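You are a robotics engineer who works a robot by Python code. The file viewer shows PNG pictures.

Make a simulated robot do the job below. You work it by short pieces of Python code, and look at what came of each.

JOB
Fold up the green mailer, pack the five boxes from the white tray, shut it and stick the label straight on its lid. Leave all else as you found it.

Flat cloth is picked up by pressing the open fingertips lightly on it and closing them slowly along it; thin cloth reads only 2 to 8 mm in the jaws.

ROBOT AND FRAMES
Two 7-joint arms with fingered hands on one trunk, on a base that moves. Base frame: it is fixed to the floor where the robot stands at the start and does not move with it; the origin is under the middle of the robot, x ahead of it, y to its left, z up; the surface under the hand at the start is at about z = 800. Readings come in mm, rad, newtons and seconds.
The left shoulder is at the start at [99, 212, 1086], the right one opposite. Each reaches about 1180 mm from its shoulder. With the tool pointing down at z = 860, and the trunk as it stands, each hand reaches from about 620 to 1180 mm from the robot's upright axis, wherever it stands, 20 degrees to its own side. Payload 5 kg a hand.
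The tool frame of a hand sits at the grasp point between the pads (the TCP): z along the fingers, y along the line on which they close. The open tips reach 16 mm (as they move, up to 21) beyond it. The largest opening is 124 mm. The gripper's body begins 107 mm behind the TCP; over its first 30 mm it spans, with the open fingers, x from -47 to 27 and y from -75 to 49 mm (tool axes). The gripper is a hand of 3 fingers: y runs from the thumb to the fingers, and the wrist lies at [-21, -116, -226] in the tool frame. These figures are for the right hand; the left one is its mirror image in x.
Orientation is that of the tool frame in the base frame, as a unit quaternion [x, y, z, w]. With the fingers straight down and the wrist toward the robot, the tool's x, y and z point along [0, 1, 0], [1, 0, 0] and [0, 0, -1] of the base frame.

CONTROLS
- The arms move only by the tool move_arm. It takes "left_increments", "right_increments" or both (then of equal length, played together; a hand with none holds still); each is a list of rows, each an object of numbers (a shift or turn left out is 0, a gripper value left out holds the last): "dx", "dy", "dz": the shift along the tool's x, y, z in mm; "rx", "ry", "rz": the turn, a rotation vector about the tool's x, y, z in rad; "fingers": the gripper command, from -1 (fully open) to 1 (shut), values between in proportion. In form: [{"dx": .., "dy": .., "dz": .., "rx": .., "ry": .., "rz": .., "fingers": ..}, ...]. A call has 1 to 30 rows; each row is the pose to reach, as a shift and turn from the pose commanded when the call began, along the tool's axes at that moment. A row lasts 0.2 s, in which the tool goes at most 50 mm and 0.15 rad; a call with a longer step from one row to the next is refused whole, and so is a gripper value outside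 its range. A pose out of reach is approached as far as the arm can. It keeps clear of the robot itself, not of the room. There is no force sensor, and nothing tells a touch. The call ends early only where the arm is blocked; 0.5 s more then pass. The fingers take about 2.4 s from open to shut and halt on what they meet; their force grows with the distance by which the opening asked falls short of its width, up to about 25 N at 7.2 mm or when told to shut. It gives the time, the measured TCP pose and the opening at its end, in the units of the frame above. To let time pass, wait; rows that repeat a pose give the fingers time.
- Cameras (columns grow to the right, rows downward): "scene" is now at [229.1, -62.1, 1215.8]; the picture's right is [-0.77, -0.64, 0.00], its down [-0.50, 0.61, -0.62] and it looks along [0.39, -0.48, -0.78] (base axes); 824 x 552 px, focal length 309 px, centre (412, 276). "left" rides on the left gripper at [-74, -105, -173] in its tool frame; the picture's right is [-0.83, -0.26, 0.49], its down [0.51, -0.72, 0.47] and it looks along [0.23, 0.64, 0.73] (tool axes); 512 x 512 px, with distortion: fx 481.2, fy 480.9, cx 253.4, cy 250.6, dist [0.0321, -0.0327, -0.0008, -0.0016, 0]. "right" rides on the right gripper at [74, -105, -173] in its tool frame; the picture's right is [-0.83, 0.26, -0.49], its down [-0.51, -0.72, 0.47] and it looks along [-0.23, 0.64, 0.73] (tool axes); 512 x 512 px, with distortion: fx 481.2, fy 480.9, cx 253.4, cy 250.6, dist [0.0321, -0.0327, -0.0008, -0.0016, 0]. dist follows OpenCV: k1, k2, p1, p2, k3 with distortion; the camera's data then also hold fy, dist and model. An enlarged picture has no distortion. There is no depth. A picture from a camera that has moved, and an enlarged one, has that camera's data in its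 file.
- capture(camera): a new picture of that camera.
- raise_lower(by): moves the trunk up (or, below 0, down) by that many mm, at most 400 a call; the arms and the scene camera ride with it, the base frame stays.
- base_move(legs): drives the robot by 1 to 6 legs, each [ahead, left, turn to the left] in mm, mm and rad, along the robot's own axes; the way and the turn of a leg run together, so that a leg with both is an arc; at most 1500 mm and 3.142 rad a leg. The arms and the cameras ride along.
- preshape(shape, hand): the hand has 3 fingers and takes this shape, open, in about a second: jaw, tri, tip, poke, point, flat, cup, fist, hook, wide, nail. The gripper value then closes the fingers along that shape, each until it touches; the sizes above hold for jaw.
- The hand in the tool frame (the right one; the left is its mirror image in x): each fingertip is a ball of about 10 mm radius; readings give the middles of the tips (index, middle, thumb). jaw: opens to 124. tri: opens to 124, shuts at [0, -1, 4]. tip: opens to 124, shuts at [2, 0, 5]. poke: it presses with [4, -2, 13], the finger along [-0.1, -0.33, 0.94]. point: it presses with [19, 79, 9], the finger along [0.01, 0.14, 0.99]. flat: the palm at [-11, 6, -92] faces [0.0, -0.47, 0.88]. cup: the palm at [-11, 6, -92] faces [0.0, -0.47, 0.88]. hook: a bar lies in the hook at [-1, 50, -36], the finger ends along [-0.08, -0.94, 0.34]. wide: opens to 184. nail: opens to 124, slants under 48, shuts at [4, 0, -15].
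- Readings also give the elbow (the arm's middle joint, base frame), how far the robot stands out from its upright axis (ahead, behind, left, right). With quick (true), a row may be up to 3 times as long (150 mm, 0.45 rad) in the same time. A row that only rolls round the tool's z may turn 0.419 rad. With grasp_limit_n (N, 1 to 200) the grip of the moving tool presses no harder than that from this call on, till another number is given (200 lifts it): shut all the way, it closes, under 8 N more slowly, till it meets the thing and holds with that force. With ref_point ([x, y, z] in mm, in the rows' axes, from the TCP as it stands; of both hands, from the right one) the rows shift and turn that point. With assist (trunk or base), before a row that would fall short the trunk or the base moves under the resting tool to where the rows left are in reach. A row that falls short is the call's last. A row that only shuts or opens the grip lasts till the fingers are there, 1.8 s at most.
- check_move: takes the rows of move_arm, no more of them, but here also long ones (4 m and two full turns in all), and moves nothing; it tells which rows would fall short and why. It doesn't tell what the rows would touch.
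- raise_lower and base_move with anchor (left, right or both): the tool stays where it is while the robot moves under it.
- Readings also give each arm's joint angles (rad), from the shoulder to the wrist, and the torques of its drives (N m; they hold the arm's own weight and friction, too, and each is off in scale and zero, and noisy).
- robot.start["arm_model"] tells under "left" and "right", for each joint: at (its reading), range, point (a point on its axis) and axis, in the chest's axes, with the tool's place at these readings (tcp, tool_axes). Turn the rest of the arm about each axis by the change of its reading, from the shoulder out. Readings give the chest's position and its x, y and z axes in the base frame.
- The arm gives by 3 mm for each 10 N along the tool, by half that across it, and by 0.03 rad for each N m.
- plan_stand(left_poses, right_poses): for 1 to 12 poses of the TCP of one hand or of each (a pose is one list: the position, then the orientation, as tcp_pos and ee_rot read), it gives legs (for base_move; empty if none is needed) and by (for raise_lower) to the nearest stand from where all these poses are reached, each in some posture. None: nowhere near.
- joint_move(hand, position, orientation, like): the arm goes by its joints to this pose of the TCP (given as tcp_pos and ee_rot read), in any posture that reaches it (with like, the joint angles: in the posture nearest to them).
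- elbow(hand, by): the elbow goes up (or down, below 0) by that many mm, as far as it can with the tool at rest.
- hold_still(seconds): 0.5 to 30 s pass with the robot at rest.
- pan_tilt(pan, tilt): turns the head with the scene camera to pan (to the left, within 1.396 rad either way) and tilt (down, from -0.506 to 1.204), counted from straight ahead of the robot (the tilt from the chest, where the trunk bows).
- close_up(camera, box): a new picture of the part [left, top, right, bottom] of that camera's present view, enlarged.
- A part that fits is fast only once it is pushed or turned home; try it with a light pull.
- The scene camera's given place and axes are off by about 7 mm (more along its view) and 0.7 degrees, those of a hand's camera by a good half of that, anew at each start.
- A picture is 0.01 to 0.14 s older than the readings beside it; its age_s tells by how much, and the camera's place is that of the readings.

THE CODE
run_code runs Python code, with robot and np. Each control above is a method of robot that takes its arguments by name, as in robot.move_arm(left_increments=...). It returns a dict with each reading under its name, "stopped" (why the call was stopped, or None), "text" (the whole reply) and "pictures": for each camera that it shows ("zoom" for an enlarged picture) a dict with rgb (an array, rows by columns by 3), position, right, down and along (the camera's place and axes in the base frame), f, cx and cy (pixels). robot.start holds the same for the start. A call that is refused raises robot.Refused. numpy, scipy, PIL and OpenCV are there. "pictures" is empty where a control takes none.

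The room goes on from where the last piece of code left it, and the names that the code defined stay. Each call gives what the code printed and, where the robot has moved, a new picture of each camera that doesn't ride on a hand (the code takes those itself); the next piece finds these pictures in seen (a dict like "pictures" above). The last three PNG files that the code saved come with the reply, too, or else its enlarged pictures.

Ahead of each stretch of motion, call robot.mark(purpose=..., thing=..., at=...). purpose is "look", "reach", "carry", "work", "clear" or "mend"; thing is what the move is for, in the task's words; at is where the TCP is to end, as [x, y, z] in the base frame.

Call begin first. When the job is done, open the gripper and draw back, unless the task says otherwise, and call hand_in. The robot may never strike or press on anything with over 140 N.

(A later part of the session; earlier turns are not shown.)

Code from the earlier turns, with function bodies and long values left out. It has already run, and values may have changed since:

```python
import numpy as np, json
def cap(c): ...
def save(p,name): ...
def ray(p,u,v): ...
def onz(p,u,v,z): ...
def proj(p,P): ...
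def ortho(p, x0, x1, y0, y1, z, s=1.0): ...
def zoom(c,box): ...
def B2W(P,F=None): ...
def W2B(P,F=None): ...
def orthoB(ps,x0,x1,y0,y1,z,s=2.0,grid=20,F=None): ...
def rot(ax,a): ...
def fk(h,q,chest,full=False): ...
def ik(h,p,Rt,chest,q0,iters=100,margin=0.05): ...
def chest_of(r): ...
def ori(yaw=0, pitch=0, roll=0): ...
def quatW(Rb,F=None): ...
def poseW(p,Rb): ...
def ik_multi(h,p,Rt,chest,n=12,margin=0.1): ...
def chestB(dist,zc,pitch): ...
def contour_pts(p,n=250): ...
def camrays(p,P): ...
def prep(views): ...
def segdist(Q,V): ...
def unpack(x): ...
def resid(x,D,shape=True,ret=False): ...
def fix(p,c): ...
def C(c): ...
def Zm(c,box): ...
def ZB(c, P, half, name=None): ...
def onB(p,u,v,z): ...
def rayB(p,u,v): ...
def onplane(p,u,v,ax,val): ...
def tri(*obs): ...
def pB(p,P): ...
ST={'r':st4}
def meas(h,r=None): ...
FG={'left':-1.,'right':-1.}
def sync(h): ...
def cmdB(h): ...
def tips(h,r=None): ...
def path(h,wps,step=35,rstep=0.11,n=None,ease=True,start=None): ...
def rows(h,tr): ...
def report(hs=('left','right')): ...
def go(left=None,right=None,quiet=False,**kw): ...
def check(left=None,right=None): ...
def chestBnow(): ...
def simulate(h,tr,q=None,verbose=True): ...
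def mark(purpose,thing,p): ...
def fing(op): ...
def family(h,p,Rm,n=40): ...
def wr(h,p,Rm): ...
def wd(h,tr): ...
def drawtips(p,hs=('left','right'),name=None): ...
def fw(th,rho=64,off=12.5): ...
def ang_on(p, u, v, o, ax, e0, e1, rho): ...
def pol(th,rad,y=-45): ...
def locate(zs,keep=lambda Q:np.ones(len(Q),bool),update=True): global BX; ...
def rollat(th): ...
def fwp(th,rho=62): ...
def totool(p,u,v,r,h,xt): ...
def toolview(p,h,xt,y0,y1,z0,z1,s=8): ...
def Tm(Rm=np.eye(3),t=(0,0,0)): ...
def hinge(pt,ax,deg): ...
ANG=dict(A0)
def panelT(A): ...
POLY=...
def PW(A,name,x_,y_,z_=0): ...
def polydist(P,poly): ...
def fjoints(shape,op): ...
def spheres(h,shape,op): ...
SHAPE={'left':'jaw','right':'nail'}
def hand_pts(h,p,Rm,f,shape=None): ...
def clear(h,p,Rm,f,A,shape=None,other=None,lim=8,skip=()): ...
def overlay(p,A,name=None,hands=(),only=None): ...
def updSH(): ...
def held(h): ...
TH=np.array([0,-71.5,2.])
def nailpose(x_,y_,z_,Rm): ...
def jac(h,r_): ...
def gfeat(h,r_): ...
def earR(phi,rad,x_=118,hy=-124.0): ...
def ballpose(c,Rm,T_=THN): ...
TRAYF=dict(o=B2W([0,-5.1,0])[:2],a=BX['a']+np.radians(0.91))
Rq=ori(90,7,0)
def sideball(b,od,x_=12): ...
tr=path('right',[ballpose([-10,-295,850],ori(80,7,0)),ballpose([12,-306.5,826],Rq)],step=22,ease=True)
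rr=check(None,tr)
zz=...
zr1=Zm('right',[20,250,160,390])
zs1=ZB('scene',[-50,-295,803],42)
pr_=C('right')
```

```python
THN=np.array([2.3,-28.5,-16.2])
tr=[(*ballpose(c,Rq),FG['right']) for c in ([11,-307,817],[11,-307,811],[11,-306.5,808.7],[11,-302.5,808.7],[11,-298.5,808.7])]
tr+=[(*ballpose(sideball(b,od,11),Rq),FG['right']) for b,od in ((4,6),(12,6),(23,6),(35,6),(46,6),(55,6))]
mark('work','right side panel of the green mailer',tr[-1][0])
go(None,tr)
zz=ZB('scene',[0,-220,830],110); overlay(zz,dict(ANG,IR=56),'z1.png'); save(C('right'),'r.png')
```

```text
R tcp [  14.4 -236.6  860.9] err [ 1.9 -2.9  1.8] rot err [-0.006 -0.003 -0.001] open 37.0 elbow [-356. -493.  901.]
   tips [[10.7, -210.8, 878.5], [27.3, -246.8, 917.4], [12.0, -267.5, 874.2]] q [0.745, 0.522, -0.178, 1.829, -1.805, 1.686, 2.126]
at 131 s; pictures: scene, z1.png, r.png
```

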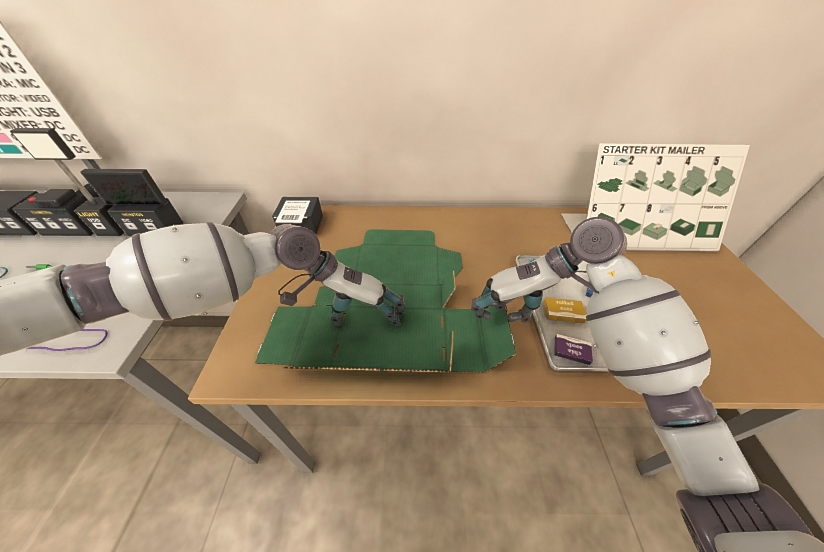

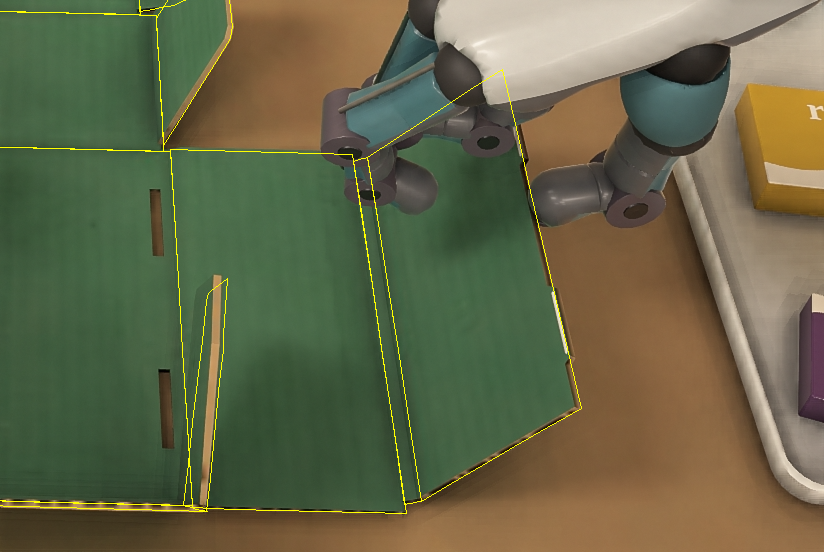

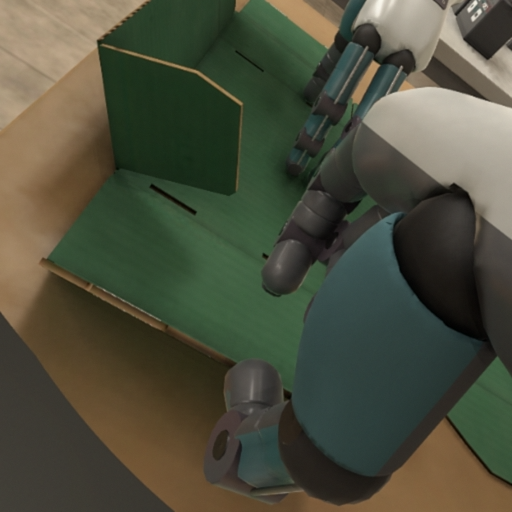

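```python
ANG['FR']=86
def sidec(a,b,rho,x_=11,side='R',off=13):
    s=-1 if side=='R' else 1
    return PW(dict(ANG,**{'S'+side:a,'I'+side:b}),'I'+side,x_,s*(216+rho),-off)
c0=cmdB('right')[0]+cmdB('right')[1]@THN; print(c0)
plan=[(ballpose(c0+[0,-13,8],ori(90,10,0)),0,56),(ballpose([11,-301,858],ori(90,17,0)),0,28),(ballpose([11,-306,833],ori(90,20,0)),0,28),(ballpose([11,-295,818],ori(90,20,0)),0,28)]
for a,b,rho,pit in [(0,29,68,22),(10,36,66,26),(28,44,65,28),(48,52,64,24),(68,58,63,16),(86,60,62,10)]:
    plan.append((ballpose(sidec(a,b,rho),ori(90,pit,0)),a,b))
for (p_,Rm),a,b in plan: print(a,b,(p_+Rm@THN).round(0),clear('right',p_,Rm,FG['right'],dict(ANG,SR=a,IR=b),other=held('left')))
tr=path('right',[w for w,_,_ in plan],step=20)
rr=check(None,tr); simulate('right',tr)
```

```text
[  10.2        -263.96793264  871.71400197]
0 56 [   9. -275.  880.] {}
0 28 [  10. -299.  858.] {}
0 28 [  10. -304.  833.] {'t1-tray': 3, 't2-tray': 5}
0 28 [  10. -293.  818.] {'i2-IR': 7, 'm1-IR': 4, 'm2-IR': 5, 't1-table': 4, 't2-table': 5, 't1-tray': 8}
0 29 [  10. -280.  825.] {'t2-IR': 3}
10 36 [  10. -268.  857.] {'t2-IR': 3}
28 44 [  10. -235.  902.] {'t2-IR': 2}
48 52 [  10. -185.  933.] {'t2-IR': 2}
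68 58 [  10. -130.  941.] {'t2-IR': 2}
86 60 [ 10. -86. 933.] {'t2-IR': 1}
check 19 every row is in reach
right fingertips at the last pose, as now bent (base frame): [[454.0, -336.0, 942.0], [457.0, -379.0, 978.0], [436.0, -390.0, 934.0]]
right sim worst 0.001 q [ 0.89  0.33 -0.38  1.9  -1.92  1.64  2.39] elbow [-292. -400.  893.] wrist [  34. -208. 1124.]
at 134 s; pictures: scene
```

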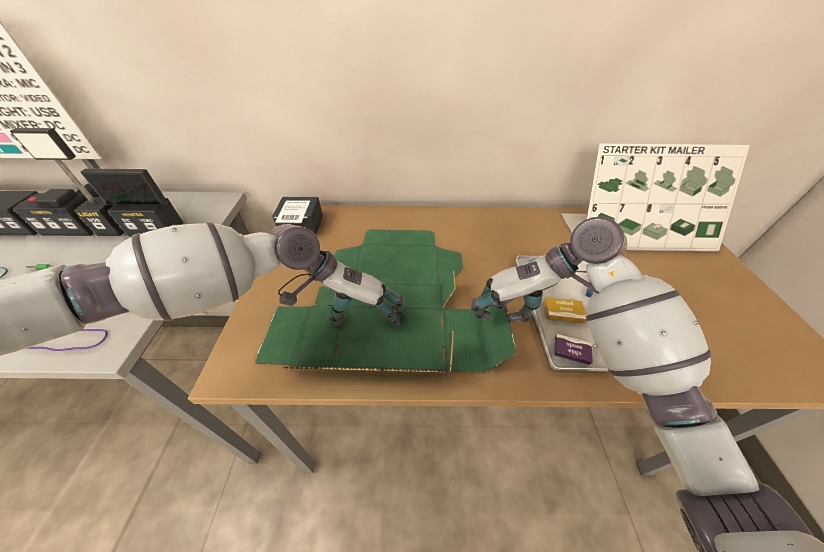

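```python
mark('work','right side wall of the green mailer',tr[-1][0])
go(None,tr)
zz=ZB('scene',[0,-130,860],130); overlay(zz,dict(ANG,SR=86,IR=60),'z1.png'); save(C('right'),'r.png'); save(C('left'),'l.png')
```

```text
R tcp [ 13.1 -55.5 921.6] err [ 0.6 -0.7 -0.5] rot err [0.    0.001 0.001] open 36.1 elbow [-293. -398.  894.]
   tips [[9.4, -30.7, 940.7], [26.3, -68.9, 977.4], [11.1, -87.5, 932.9]] q [0.881, 0.321, -0.367, 1.895, -1.923, 1.644, 2.386]
at 141 s; pictures: scene, z1.png, r.png, l.png
```

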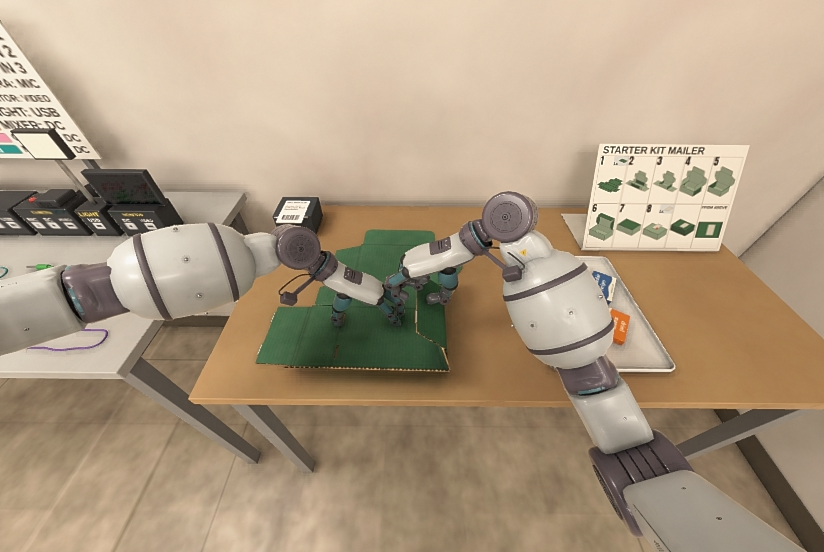

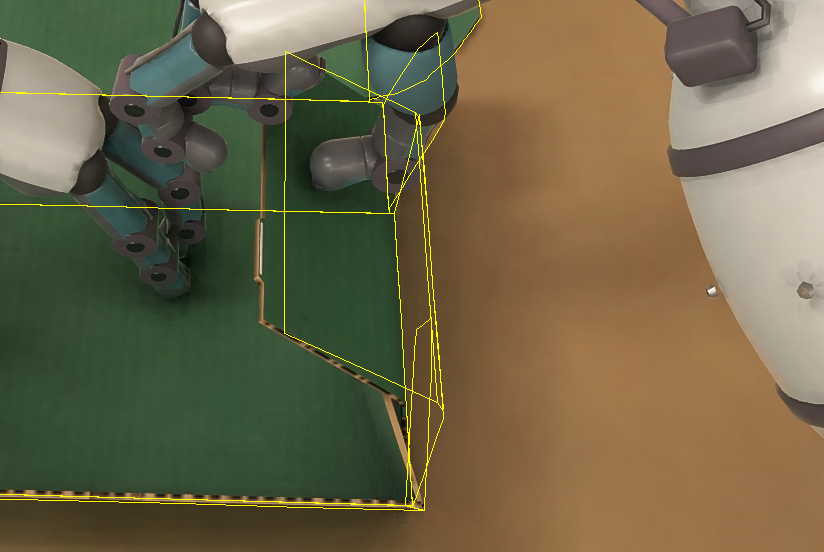

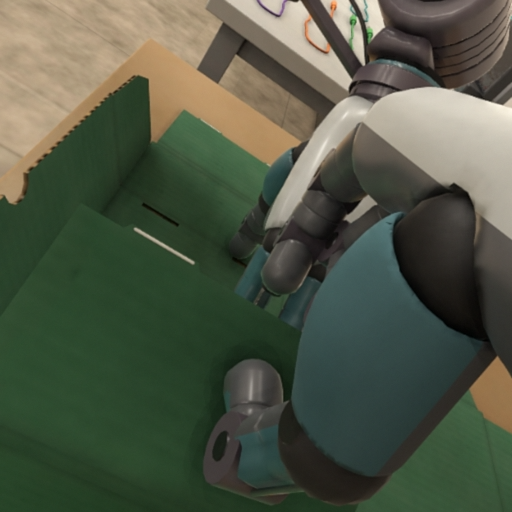

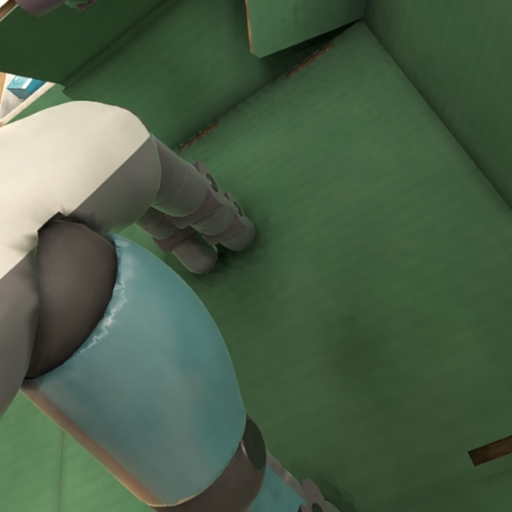

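```python
R10=ori(90,8,0)
tr=path('right',[ballpose([11,-116,952],R10),ballpose([11,-135,982],ori(90,4,-4),THN)],step=22)
mark('clear','right side wall of the green mailer',tr[-1][0])
go(None,tr)
r=robot.preshape(shape='jaw',hand='right'); ST['r']=r; SHAPE['right']='jaw'; FG['right']=-1.
locate([ZB('scene',[0,230,802],110),ZB('scene',[300,60,802],140)],lambda Q:(Q[:,0]>-70)&~((Q[:,0]<300)&(Q[:,1]<0)))
ANG.update(SR=48,IR=27,F=63,FR=90)
zz=ZB('scene',[0,-130,860],130); overlay(zz,ANG,'z1.png'); pr_=C('right'); overlay(pr_,ANG,'r.png'); overlay(C('left'),ANG,'l.png'); report()
```

```text
R tcp [  14.5 -105.2  968.4] err [0.1 0.3 0.4] rot err [ 0.002 -0.002 -0.002] open 35.9 elbow [-273. -429.  917.]
   tips [[9.8, -78.6, 984.6], [23.4, -112.9, 1026.1], [10.2, -135.6, 982.1]] q [0.942, 0.394, -0.346, 1.979, -1.929, 1.73, 2.428]
shift [-0.   1.9] turn -0.01 med 0.23 638 | from start [ 1.3 36. ] -1.29
L tcp [ 35.7  59.1 816. ] err [ 3.5 -2.3  5.5] rot err [ 0.004 -0.006 -0.002] open 109.6 elbow [-245.  503. 1137.]
   tips [[31.0, -12.5, 813.5], [56.7, -12.1, 814.0], [29.9, 128.7, 813.9]] q [1.522, 0.853, -1.489, 1.768, 1.688, -0.843, -0.822]
R tcp [  15.2 -106.7  968.7] err [0.8 0.7 0.7] rot err [ 0.    -0.003 -0.002] open 117.0 elbow [-273. -433.  917.]
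   tips [[7.1, -39.2, 967.4], [31.0, -38.7, 969.5], [14.6, -177.1, 961.7]] q [0.941, 0.394, -0.346, 1.979, -1.929, 1.73, 2.429]
at 149 s; pictures: scene, z1.png, r.png, l.png
```

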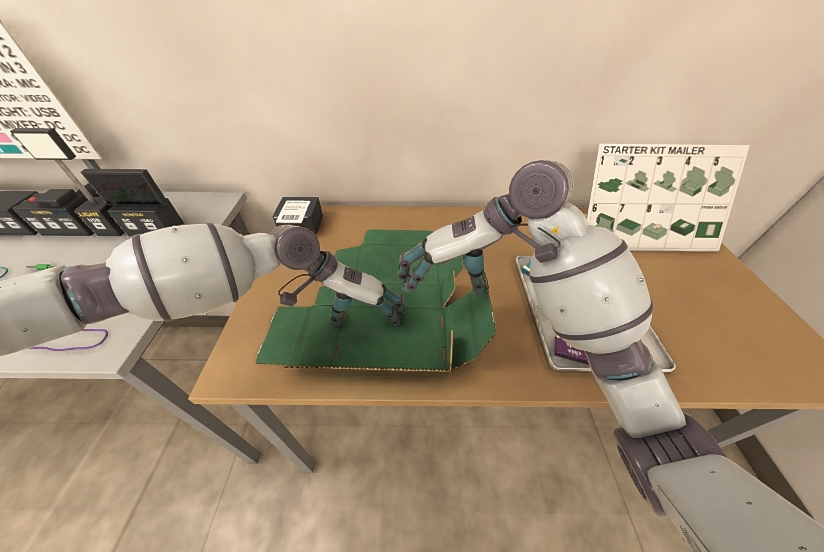

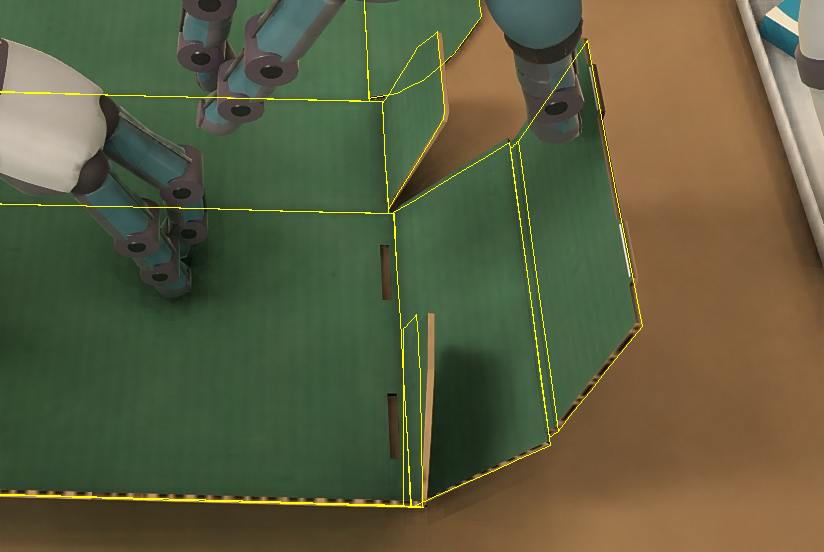

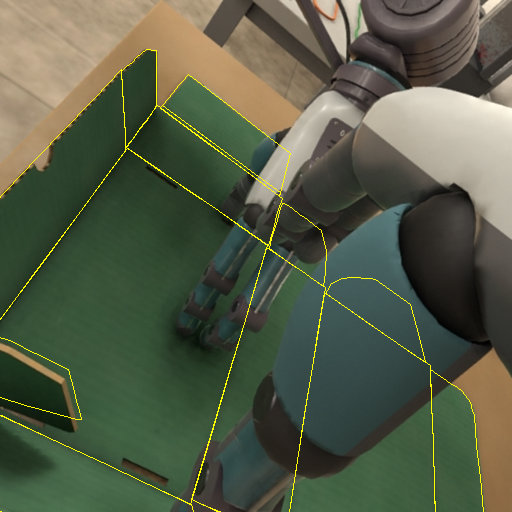

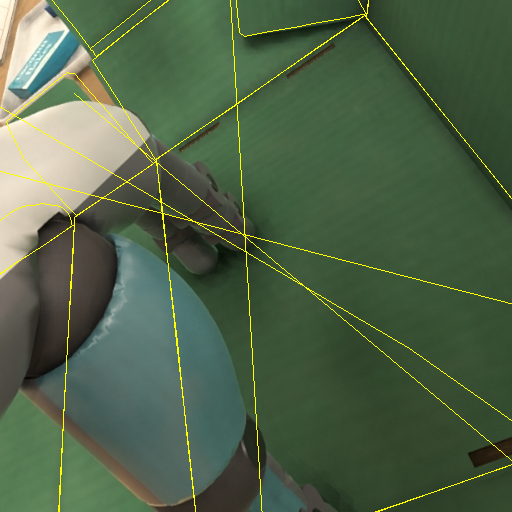

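```python
ANG['FR']=85
def ballpose(c,Rm,T_): return (np.array(c,float)-Rm@T_,Rm)
updSH()
RH=ori(88,1.5,-8); pH=np.array([15,-42,812.5])
trR=path('right',[([15,-62,935],ori(89,2,-6),fing(90)),([15,-43,860],RH,fing(72)),([15,-42,826],RH,fing(72))],step=20,ease=False)
trR=[trR[0]]+trR+[(np.array([15,-42,z_]),RH,fing(72)) for z_ in (819,815,812.5)]
planL=[]
for phi,yaw,pit,rol in [(-16,90,12,-62),(15,92,20,-52),(45,95,25,-40),(75,98,27,-28),(105,98,28,-20),(125,95,28,-16),(142,92,28,-14),(154,92,28,-14)]:
    A=dict(ANG,FL=min(max(phi,0),146)); rho=64-max(phi,0)/142*12
    c=PW(dict(ANG,FL=phi),'FL',-84.5-47,125+rho,-12.5); Rm=ori(-yaw,pit,-rol); p_=c-Rm@TH; planL.append((p_,Rm))
    print(phi,c.round(0),p_.round(0),wd('left',[(p_,Rm,0)]),clear('left',p_,Rm,-1,A,shape='nail',other=(pH,RH,fing(72))))
pS=planL[0][0]+[-22,0,0]
trL=path('left',[([25,85,870],ori(-88,3,5)),([-40,130,935],ori(-89,6,25)),([-135,135,920],ori(-90,9,55)),(pS,planL[0][1])],step=30)
print(wd('left',trL),len(trL),len(trR))
n=max(len(trL),len(trR))
for i in range(n):
    a=trL[min(i,len(trL)-1)]; b=trR[min(i,len(trR)-1)]
    print(i,a[0].round(0),clear('left',*a,ANG,other=b),clear('right',*b,ANG))
check(trL,trR); q=simulate('left',trL); simulate('left',path('left',planL,start=trL[-1]),q); simulate('right',trR)
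```

```text
-16 [-132.  183.  829.] [-134.  113.  845.] [417] {'i2-F': 5}
15 [-102.  189.  845.] [-106.  122.  870.] [436] {'t2-FL': 1}
45 [-76. 176. 858.] [-83. 113. 890.] [469] {'t1-FL': 6, 't2-FL': 1}
75 [-59. 152. 867.] [-69.  90. 901.] [506] {'t1-FL': 5, 't2-FL': 1}
105 [-56. 123. 869.] [-65.  61. 904.] [525] {'t1-FL': 7, 't2-FL': 1}
125 [-60. 105. 866.] [-66.  43. 901.] [524] {'t1-FL': 8, 't2-FL': 1}
142 [-69.  92. 862.] [-71.  30. 897.] [516] {'t2-FL': 1}
154 [-76.  85. 858.] [-79.  22. 893.] [510] {'t1-FL': 1, 't2-FL': -6}
[631, 614, 594, 556, 515, 476, 443, 411, 384, 364, 355, 357, 374, 395, 406] 15 13
0 [ 32.  66. 825.] {} {}
1 [ 29.  77. 852.] {} {}
2 [ 23.  88. 876.] {} {}
3 [  9. 103. 900.] {} {}
4 [-12. 118. 922.] {} {}
5 [-34. 129. 934.] {} {}
6 [-53. 131. 935.] {} {}
7 [-75. 133. 933.] {} {}
8 [-96. 134. 931.] {} {}
9 [-116.  135.  927.] {} {}
10 [-131.  135.  922.] {} {'i2-base': 2, 'm2-base': 5, 't2-base': 2, 'i2-table': 5, 'm2-table': 8, 't2-table': 5}
11 [-142.  133.  911.] {} {'i2-base': -2, 'm2-base': 1, 't2-base': -2, 'i2-table': 1, 'm2-table': 4, 't2-table': 1}
12 [-150.  126.  885.] {} {'i2-base': -5, 'm2-base': -2, 't2-base': -4, 'i2-table': -2, 'm2-table': 1, 't2-table': -1}
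13 [-155.  117.  858.] {} {'i2-base': -5, 'm2-base': -2, 't2-base': -4, 'i2-table': -2, 'm2-table': 1, 't2-table': -1}
14 [-156.  113.  845.] {} {'i2-base': -5, 'm2-base': -2, 't2-base': -4, 'i2-table': -2, 'm2-table': 1, 't2-table': -1}
check 15 every row is in reach
left fingertips at the last pose, as now bent (base frame): [[327.0, -210.0, 850.0], [340.0, -211.0, 871.0], [377.0, -80.0, 829.0]]
right fingertips at the last pose, as now bent (base frame): [[476.0, -281.0, 810.0], [500.0, -288.0, 812.0], [430.0, -415.0, 809.0]]
left sim worst 0.0192 q [ 0.44  1.3  -1.02  2.39 -1.2  -0.38  0.82] elbow [-534.  610. 1124.] wrist [-345.  253.  943.]
left sim worst 0.001 q [ 0.9   1.02 -0.88  2.13 -1.31  0.64  1.97] elbow [-407.  555. 1054.] wrist [-105.  231. 1037.]
right sim worst 0.0009 q [ 0.78  0.34 -0.51  1.88 -2.2   1.47  2.31] elbow [-333. -403.  870.] wrist [ 1.000e+00 -1.630e+02  1.036e+03]
at 152 s; pictures: scene
```

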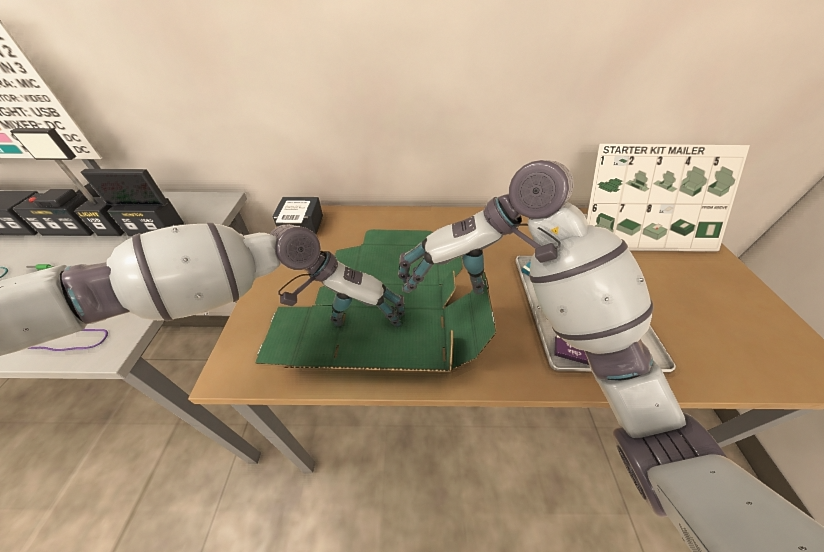

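```python
def armpts(h,q):
    pts=fk(h,q,chestBnow(),True)[2]; w=pts[5]; e=pts[3]; ax=fk(h,q,chestBnow(),True)[3][4]
    ax=ax*np.sign((e-w)@ax); s_=np.array([50,80,110,140,170,200,230,260,300,350]); rr=np.array([42,42,50,62,68,68,66,58,48,48])
    return np.vstack([w+s_[:,None]*ax,e]),np.r_[rr,65]
def armclear(h,q,A,lim=20):
    P,Rr=armpts(h,q); T=panelT(A); out={}
    for k in POLY:
        d=(polydist((P-T[k][:3,3])@T[k][:3,:3],POLY[k])-Rr).min()
        if d<lim: out['arm-'+k]=round(float(d))
    d=(np.hypot(np.maximum(P[:,2]-840,0),np.maximum(-153-P[:,0],0))-Rr).min()
    if d<lim: out['arm-table+40']=round(float(d))
    return out
mark('reach','base panel of the green mailer',pH)
r=robot.elbow(hand='right',by=330); ST['r']=r; print(r['stopped'],r['time_s']); report(['right'])
q=simulate('right',trR); print(armclear('right',q,ANG))
trL=path('left',[([25,85,870],ori(-88,3,5)),([-40,130,925],ori(-89,6,22)),([-138,135,905],ori(-90,9,55)),(pS,planL[0][1])],step=30)
print(wd('left',trL),[clear('left',*a,ANG) for a in trL])
rr=check(trL,trR)
if 'every row' in rr['text'] and not armclear('right',q,ANG):
    go(trL,trR)
    r=robot.preshape(shape='nail',hand='left'); ST['r']=r; SHAPE['left']='nail'; FG['left']=-1.
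    print(r['left_fingertips'])
    overlay(ZB('scene',[-40,40,850],200),ANG,'z1.png')
```

```text
None 155.1
R tcp [  15.3 -106.5  968.9] err [0.8 0.8 0.9] rot err [ 0.001 -0.005 -0.002] open 122.9 elbow [-210. -612. 1247.]
   tips [[7.0, -37.6, 968.3], [31.4, -34.2, 970.6], [15.3, -178.1, 961.9]] q [1.859, 0.909, -1.646, 1.979, -1.356, 0.796, 2.496]
right sim worst 0.0002 q [ 1.71  0.73 -1.79  1.88 -1.76  0.59  2.73] elbow [-165. -549. 1179.] wrist [   0. -163. 1036.]
{}
[630, 613, 590, 550, 507, 470, 435, 404, 380, 366, 362, 374, 395, 406] [{}, {}, {}, {}, {}, {}, {}, {}, {}, {}, {}, {}, {}, {}]
check 14 every row is in reach
left fingertips at the last pose, as now bent (base frame): [[327.0, -210.0, 850.0], [339.0, -211.0, 871.0], [377.0, -80.0, 829.0]]
right fingertips at the last pose, as now bent (base frame): [[476.0, -281.0, 809.0], [500.0, -288.0, 812.0], [430.0, -415.0, 809.0]]
L tcp [-153.3  113.1  844.8] err [ 2.7 -0.2 -0.4] rot err [-0.001 -0.003 -0.001] open 117.7 elbow [-536.  607. 1120.]
   tips [[-154.3, 41.5, 849.8], [-141.6, 45.3, 871.9], [-151.5, 184.3, 828.3]] q [0.421, 1.288, -0.986, 2.386, -1.187, -0.365, 0.812]
R tcp [ 17.3 -41.7 819.3] err [2.3 0.3 6.8] rot err [-0.01  -0.004 -0.003] open 72.0 elbow [-159. -549. 1181.]
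   tips [[10.9, 4.8, 813.5], [35.3, 4.2, 816.8], [15.9, -88.3, 815.3]] q [1.733, 0.724, -1.791, 1.888, -1.768, 0.602, 2.751]
[[-0.4, 71.3, 2.2], [13.2, -3.3, -55.3], [0.8, -72.0, 1.8]]
at 161 s; pictures: scene, z1.png
```

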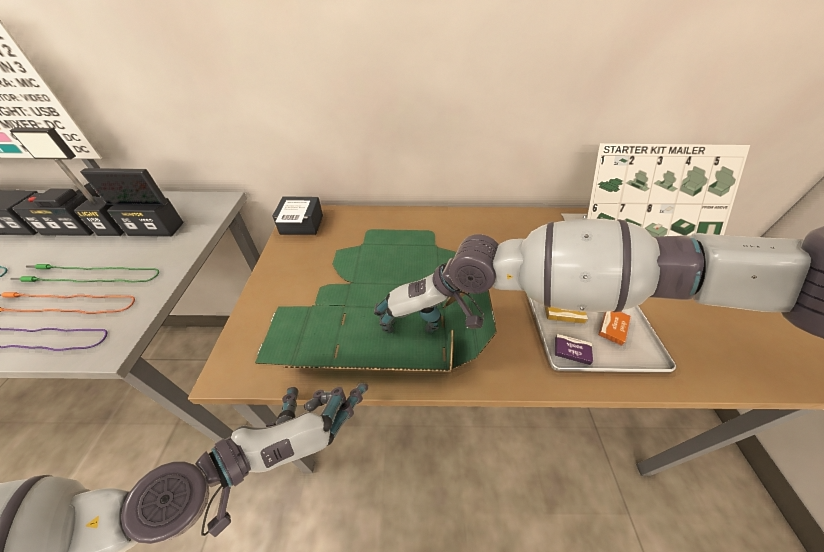

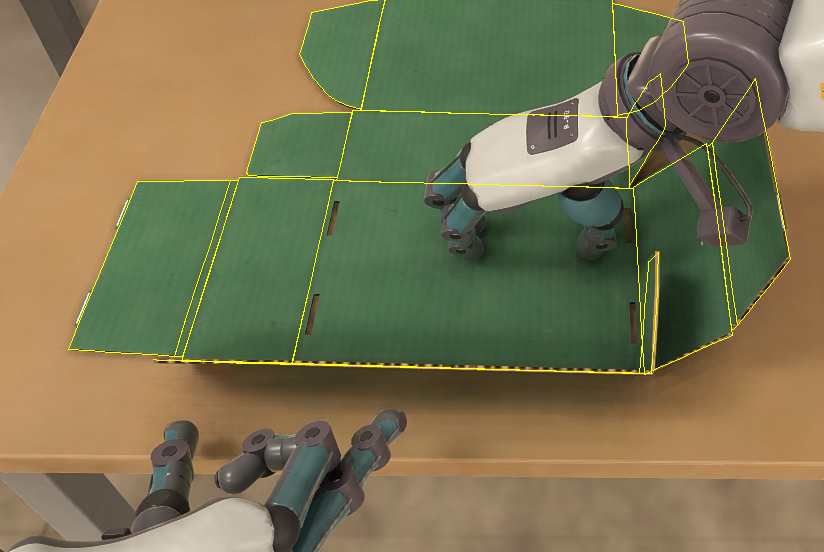

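```python
tr=path('left',planL,step=16)
rr=check(tr,None)
if 'every row' in rr['text']:
    mark('work','left front ear of the green mailer',planL[-1][0])
    go(tr,None)
    z=ZB('scene',[-60,100,840],110); overlay(z,dict(ANG,FL=146),'z1.png')
```

```text
check 15 every row is in reach
left fingertips at the last pose, as now bent (base frame): [[369.0, -315.0, 924.0], [404.0, -228.0, 941.0], [418.0, -198.0, 858.0]]
L tcp [-76.6  21.6 894. ] err [ 2.  -0.9  0.6] rot err [ 0.004 -0.001 -0.007] open 116.3 elbow [-400.  558. 1058.]
   tips [[-79.2, -42.5, 925.2], [-76.1, 53.0, 943.2], [-74.8, 79.2, 859.9]] q [0.939, 1.033, -0.927, 2.121, -1.288, 0.63, 1.958]
at 166 s; pictures: scene, z1.png
```

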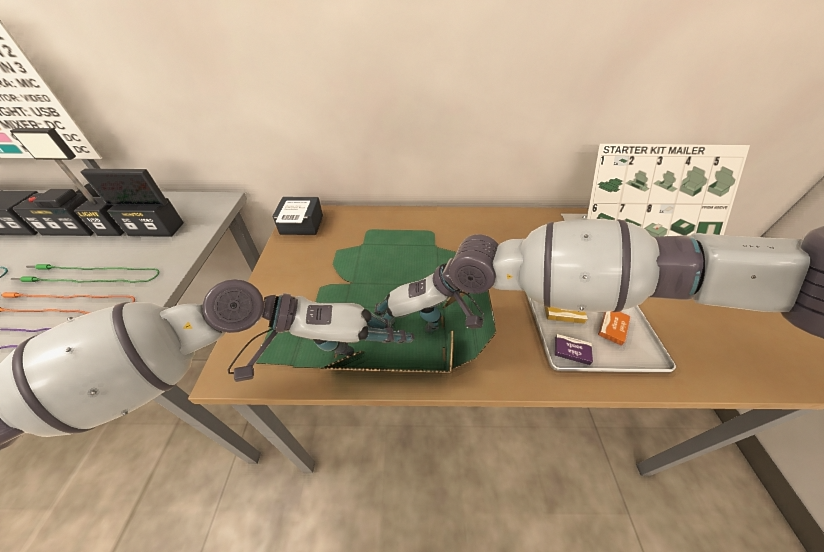

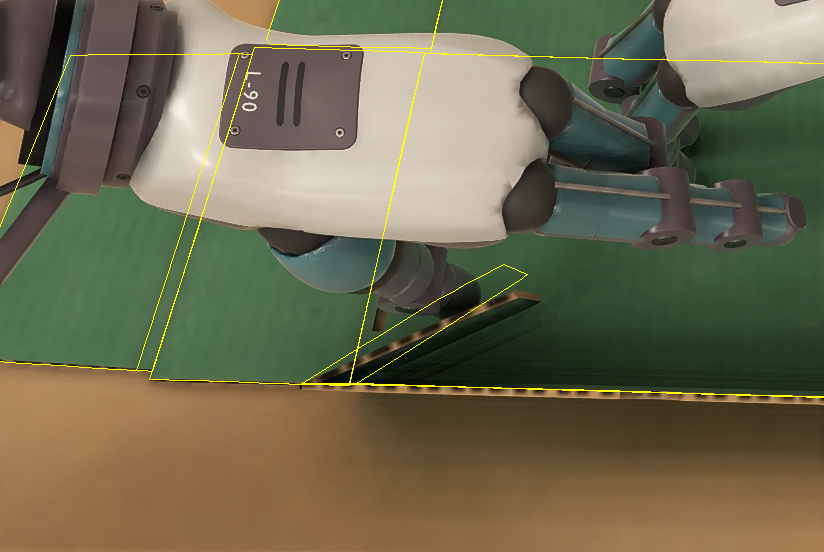

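```python
plan=[]
for phi,hh,rol in [(125,48,-14),(98,56,-14),(72,76,-12)]:
    c=PW(dict(ANG,FL=phi),'FL',-84.5-hh,125+55,-13); Rm=ori(-92,27,-rol); plan.append((c-Rm@TH,Rm))
THL=np.array([-2.3,-29,-16.3]); RqL=ori(-90,7,0)
plan+=[([0,160,918],ori(-90,22,6),fing(85)),([95,186,860],ori(-90,11,0),fing(36)),(*ballpose([118,218,826],RqL,THL),fing(36))]
ANG['FL']=80
tr=path('left',plan,step=25)
for p_,Rm,f in tr: print(p_.round(0),clear('left',p_,Rm,f,ANG,other=held('right')))
rr=check(tr,None); q=simulate('left',tr); print(armclear('left',q,ANG))
if 'every row' in rr['text']:
    mark('reach','left back ear of the green mailer',plan[-1][0])
    go(tr,None); print(ST['r']['left_fingertips'])
    locate([ZB('scene',[0,230,802],110),ZB('scene',[300,60,802],140)],lambda Q:(Q[:,0]>-70)&~((Q[:,0]<340)&(Q[:,1]<0)))
    report()
    overlay(ZB('scene',[30,150,830],150),ANG,'z1.png'); overlay(C('left'),ANG,'l.png',only=('BL','SL','B'))
```

```text
[-68.  31. 897.] {}
[-62.  51. 905.] {'t1-FL': 4, 't2-FL': 5}
[-65.  74. 914.] {'t1-FL': 4, 't2-FL': -11}
[-79.  91. 925.] {}
[-71. 110. 924.] {}
[-53. 128. 923.] {}
[-29. 145. 921.] {}
[ -5. 158. 919.] {}
[ 15. 166. 914.] {}
[ 37. 173. 905.] {}
[ 58. 179. 892.] {}
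[ 79. 184. 876.] {}
[ 95. 186. 860.] {}
[108. 187. 840.] {}
[117. 187. 822.] {}
[120. 187. 813.] {}
check 16 every row is in reach
left fingertips at the last pose, as now bent (base frame): [[612.0, -238.0, 819.0], [654.0, -166.0, 869.0], [660.0, -110.0, 803.0]]
left sim worst 0.0009 q [ 1.28  0.8  -1.01  1.38 -1.3   1.23  1.84] elbow [-271.  485. 1069.] wrist [ 142.  330. 1023.]
{}
L tcp [122.  186.2 814.1] err [ 1.7 -1.   0.7] rot err [-0.003  0.004 -0.002] open 37.0 elbow [-268.  483. 1068.]
   tips [[117.7, 159.9, 832.3], [134.8, 197.5, 870.1], [118.6, 218.6, 826.2]] q [1.278, 0.792, -1.005, 1.368, -1.297, 1.23, 1.841]
[[-4.3, 28.4, -14.8], [12.6, -4.3, -57.0], [-3.5, -30.6, -16.0]]
shift [ 0.1 -0.1] turn 0.04 med 0.28 640 | from start [ 1.4 35.9] -1.24
L tcp [122.1 186.2 814.1] err [ 1.7 -1.   0.7] rot err [-0.003  0.004 -0.002] open 37.0 elbow [-267.  483. 1068.]
   tips [[117.7, 159.9, 832.3], [134.9, 197.5, 870.1], [118.7, 218.6, 826.2]] q [1.278, 0.792, -1.005, 1.368, -1.297, 1.23, 1.841]
R tcp [ 16.7 -41.6 819.1] err [1.8 0.4 6.6] rot err [-0.006 -0.003 -0.001] open 67.9 elbow [-164. -550. 1185.]
   tips [[11.1, 1.9, 813.9], [34.5, 2.9, 817.5], [17.1, -85.1, 815.6]] q [1.731, 0.726, -1.791, 1.888, -1.765, 0.597, 2.742]
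at 172 s; pictures: scene, z1.png, l.png
```

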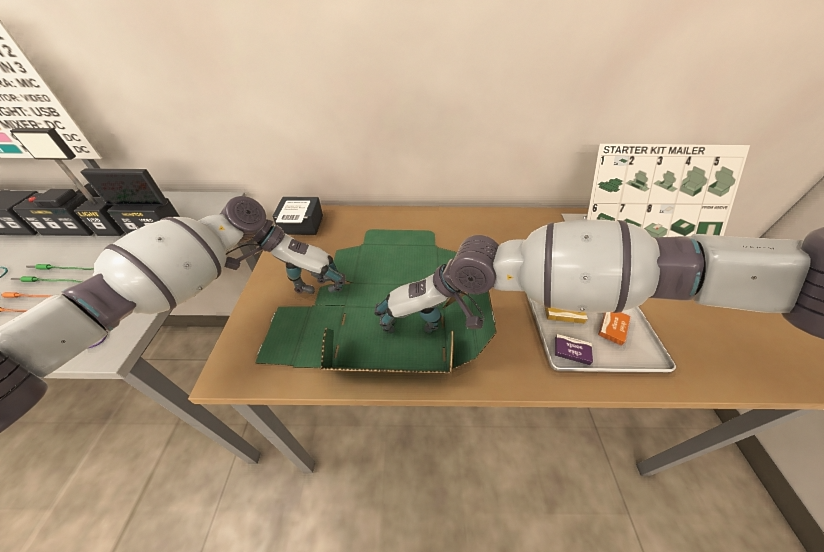

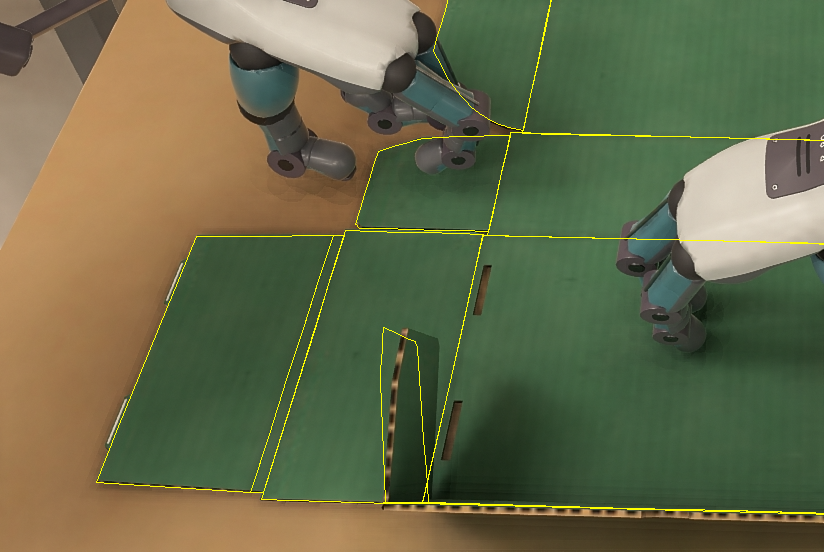

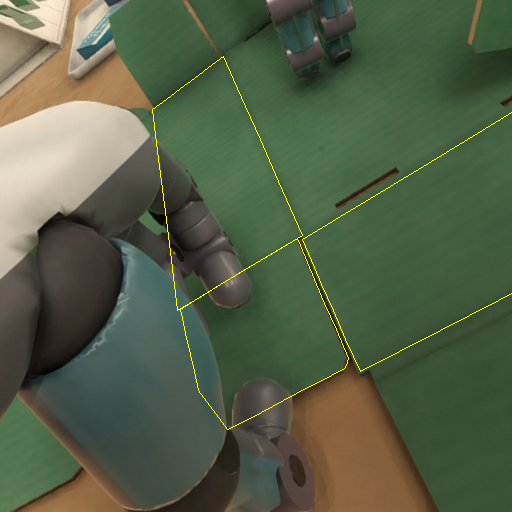

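```python
ANG['FL']=90; ANG['F']=62
RqL=ori(-90,8,0)
def earball(phi,od,x_=118):
    t=np.radians(phi); Rr=79.5-od; return [x_,125.5+Rr*np.cos(t)+8.8,809+Rr*np.sin(t)]
tr=[(*ballpose(c,RqL,THL),FG['left']) for c in ([118,217.5,817],[118,217.5,811],[118,217,808],[118,212,808],[118,207,808.3],[118,206.3,808.5])]
tr+=[(*ballpose(earball(b,od),RqL,THL),FG['left']) for b,od in ((4,7.5),(12,7.5),(23,7),(35,7),(46,7),(54,7))]
mark('work','left back ear of the green mailer',tr[-1][0])
go(tr,None)
overlay(ZB('scene',[110,170,830],80),dict(ANG,BL=54),'z1.png')
```

```text
L tcp [121.7 148.  858.1] err [1.4 2.1 2.6] rot err [ 0.004 -0.004  0.001] open 37.3 elbow [-256.  480. 1077.]
   tips [[117.3, 121.9, 876.6], [134.0, 160.0, 914.0], [120.1, 179.1, 872.4]] q [1.319, 0.782, -1.005, 1.449, -1.312, 1.225, 1.953]
at 175 s; pictures: scene, z1.png
```

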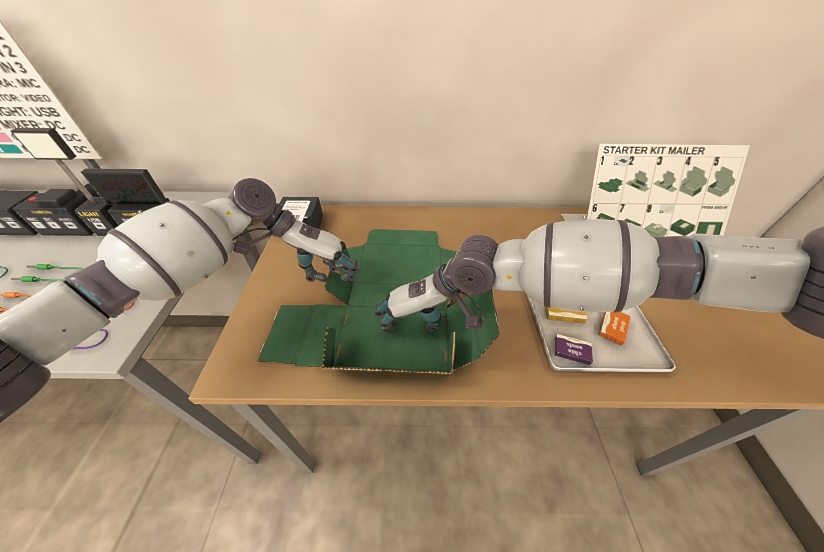

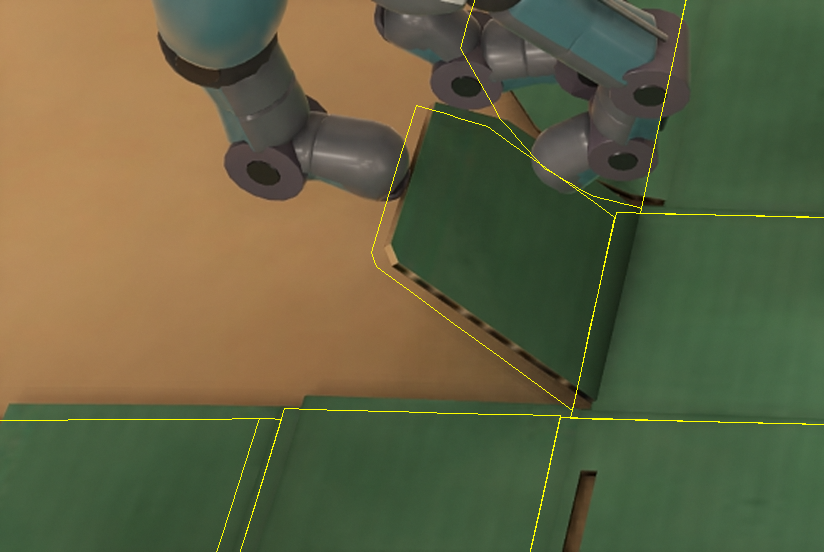

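```python
locate([ZB('scene',[0,230,802],110),ZB('scene',[300,60,802],140)],lambda Q:(Q[:,0]>-70)&~((Q[:,0]<340)&(Q[:,1]<0))&~((Q[:,0]>84)&(Q[:,0]<240)))
c0=cmdB('left')[0]+cmdB('left')[1]@THL; print(c0)
plan=[(ballpose(c0+[0,13,7],ori(-90,12,0),THL),54),(ballpose([120,213,853],ori(-90,22,0),THL),28),(ballpose([120,218,827],ori(-90,28,0),THL),28)]
for phi,rho,pit in [(28,65,27),(50,64,27),(75,62,22),(100,60,15),(122,57,10),(140,55,8),(155,54,8)]:
    plan.append((ballpose(PW(dict(ANG,BL=phi),'BL',121,125.5+rho,-13),ori(-90,pit,0),THL),phi))
for (p_,Rm),phi in plan: print(phi,(p_+Rm@THL).round(0),clear('left',p_,Rm,FG['left'],dict(ANG,BL=phi),other=held('right')))
tr=path('left',[w for w,_ in plan],step=16)
rr=check(tr,None)
if 'every row' in rr['text']:
    mark('work','left back ear of the green mailer',plan[-1][0][0])
    go(tr,None)
    z2=ZB('scene',[120,110,830],80); overlay(z2,dict(ANG,BL=155),'z1.png')
```

```text
shift [ 0.3 -4.2] turn -0.85 med 0.31 456 | from start [ 1.6 31.7] -2.09
[114.99619666 182.8561808  867.65373209]
54 [115. 196. 875.] {}
28 [120. 213. 853.] {}
28 [120. 218. 827.] {}
28 [121. 189. 820.] {'t2-BL': 3, 't1-table': 2, 't2-table': 4}
50 [121. 177. 842.] {'t2-BL': 4}
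75 [121. 154. 858.] {'m1-BL': 6, 'm2-BL': 8, 't2-BL': 3}
100 [121. 128. 862.] {'m1-BL': 4, 'm2-BL': 5, 't2-BL': 3}
122 [121. 106. 856.] {'m1-BL': 4, 'm2-BL': 5, 't2-BL': 3}
140 [121.  92. 846.] {'t2-BL': 2}
155 [121.  82. 836.] {'t2-BL': 2}
check 16 every row is in reach
left fingertips at the last pose, as now bent (base frame): [[578.0, -329.0, 842.0], [607.0, -300.0, 879.0], [600.0, -278.0, 837.0]]
L tcp [125.6  50.8 824. ] err [ 2.3 -0.2  0.5] rot err [ 0.002  0.004 -0.003] open 37.0 elbow [-228.  425. 1054.]
   tips [[121.5, 24.8, 843.0], [138.5, 62.9, 879.8], [122.3, 80.4, 836.5]] q [1.335, 0.642, -1.091, 1.424, -1.386, 1.138, 2.03]
at 179 s; pictures: scene, z1.png
```

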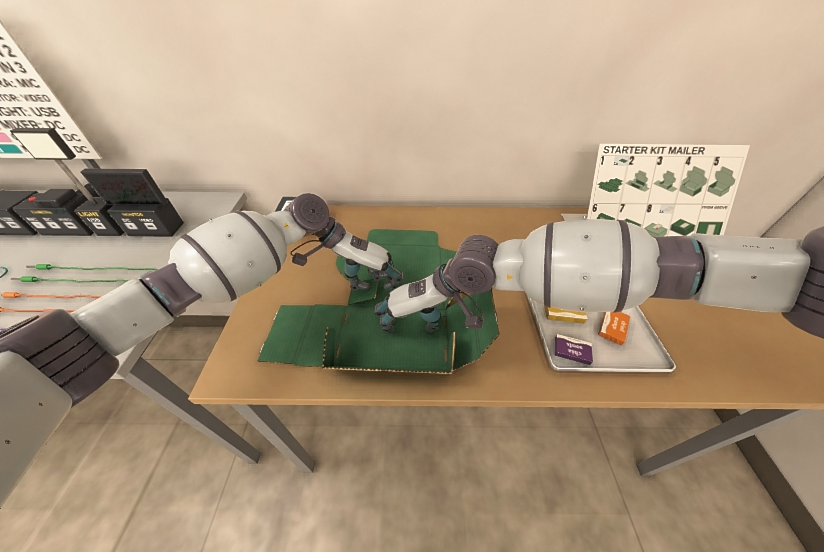

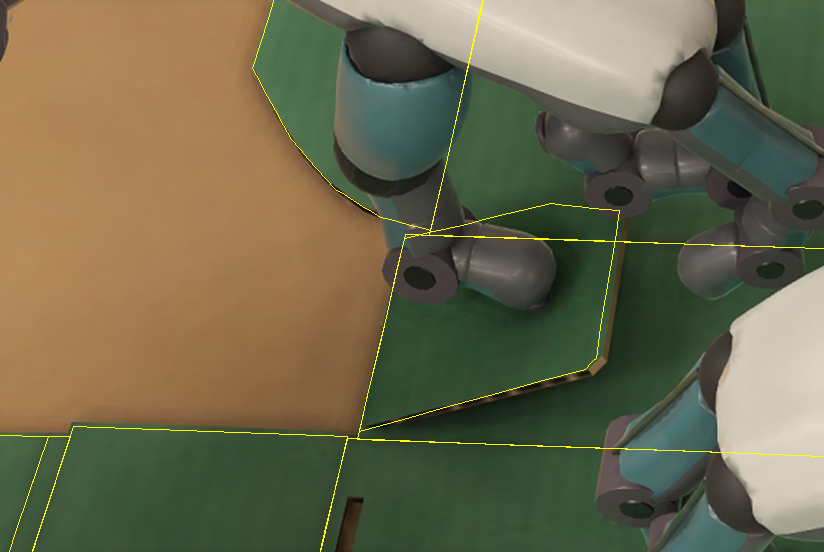

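```python
PIN=np.array([-4,0,-15.]); R8L=ori(-90,8,0); R0L=ori(-90,0,0)
def finpose(th,lam,a=55,rho=64,y=125.5):
    c=PW(dict(ANG,B=th,BL=90),'BL',84.5+a,125.5+rho); c[1]=y; Rm=ori(-90,0,lam); return (c-Rm@PIN,Rm)
wps=[ballpose([123,104,857],R8L,THL),ballpose([130,128,868],ori(-90,4,0),THL),finpose(0,0)]
tr=path('left',wps,step=18)
mark('reach','left back ear of the green mailer',wps[-1][0])
go(tr+[(*wps[-1],1.0)],None); print(ST['r']['left_fingertips'])
ANG['BL']=90
z2=ZB('scene',[130,125,860],70); overlay(z2,ANG,'z1.png'); save(C('left'),'l.png')
locate([ZB('scene',[0,230,802],110),ZB('scene',[300,60,802],140)],lambda Q:(Q[:,0]>-70)&~((Q[:,0]<340)&(Q[:,1]<0))&~((Q[:,0]>84)&(Q[:,0]<240)))
```

```text
L tcp [146.2 124.1 849.2] err [ 2.7 -1.4 -0.8] rot err [ 0.     0.    -0.002] open 0.2 elbow [-225.  446. 1094.]
   tips [[140.6, 117.5, 864.3], [158.5, 129.2, 908.2], [143.4, 137.3, 866.3]] q [1.417, 0.693, -1.115, 1.395, -1.429, 1.243, 2.035]
[[-5.6, 6.6, -15.1], [12.3, -5.2, -59.0], [-2.9, -13.2, -17.1]]
shift [-0.   0.1] turn 0.05 med 0.29 502 | from start [ 1.6 31.8] -2.05
at 183 s; pictures: scene, z1.png, l.png
```

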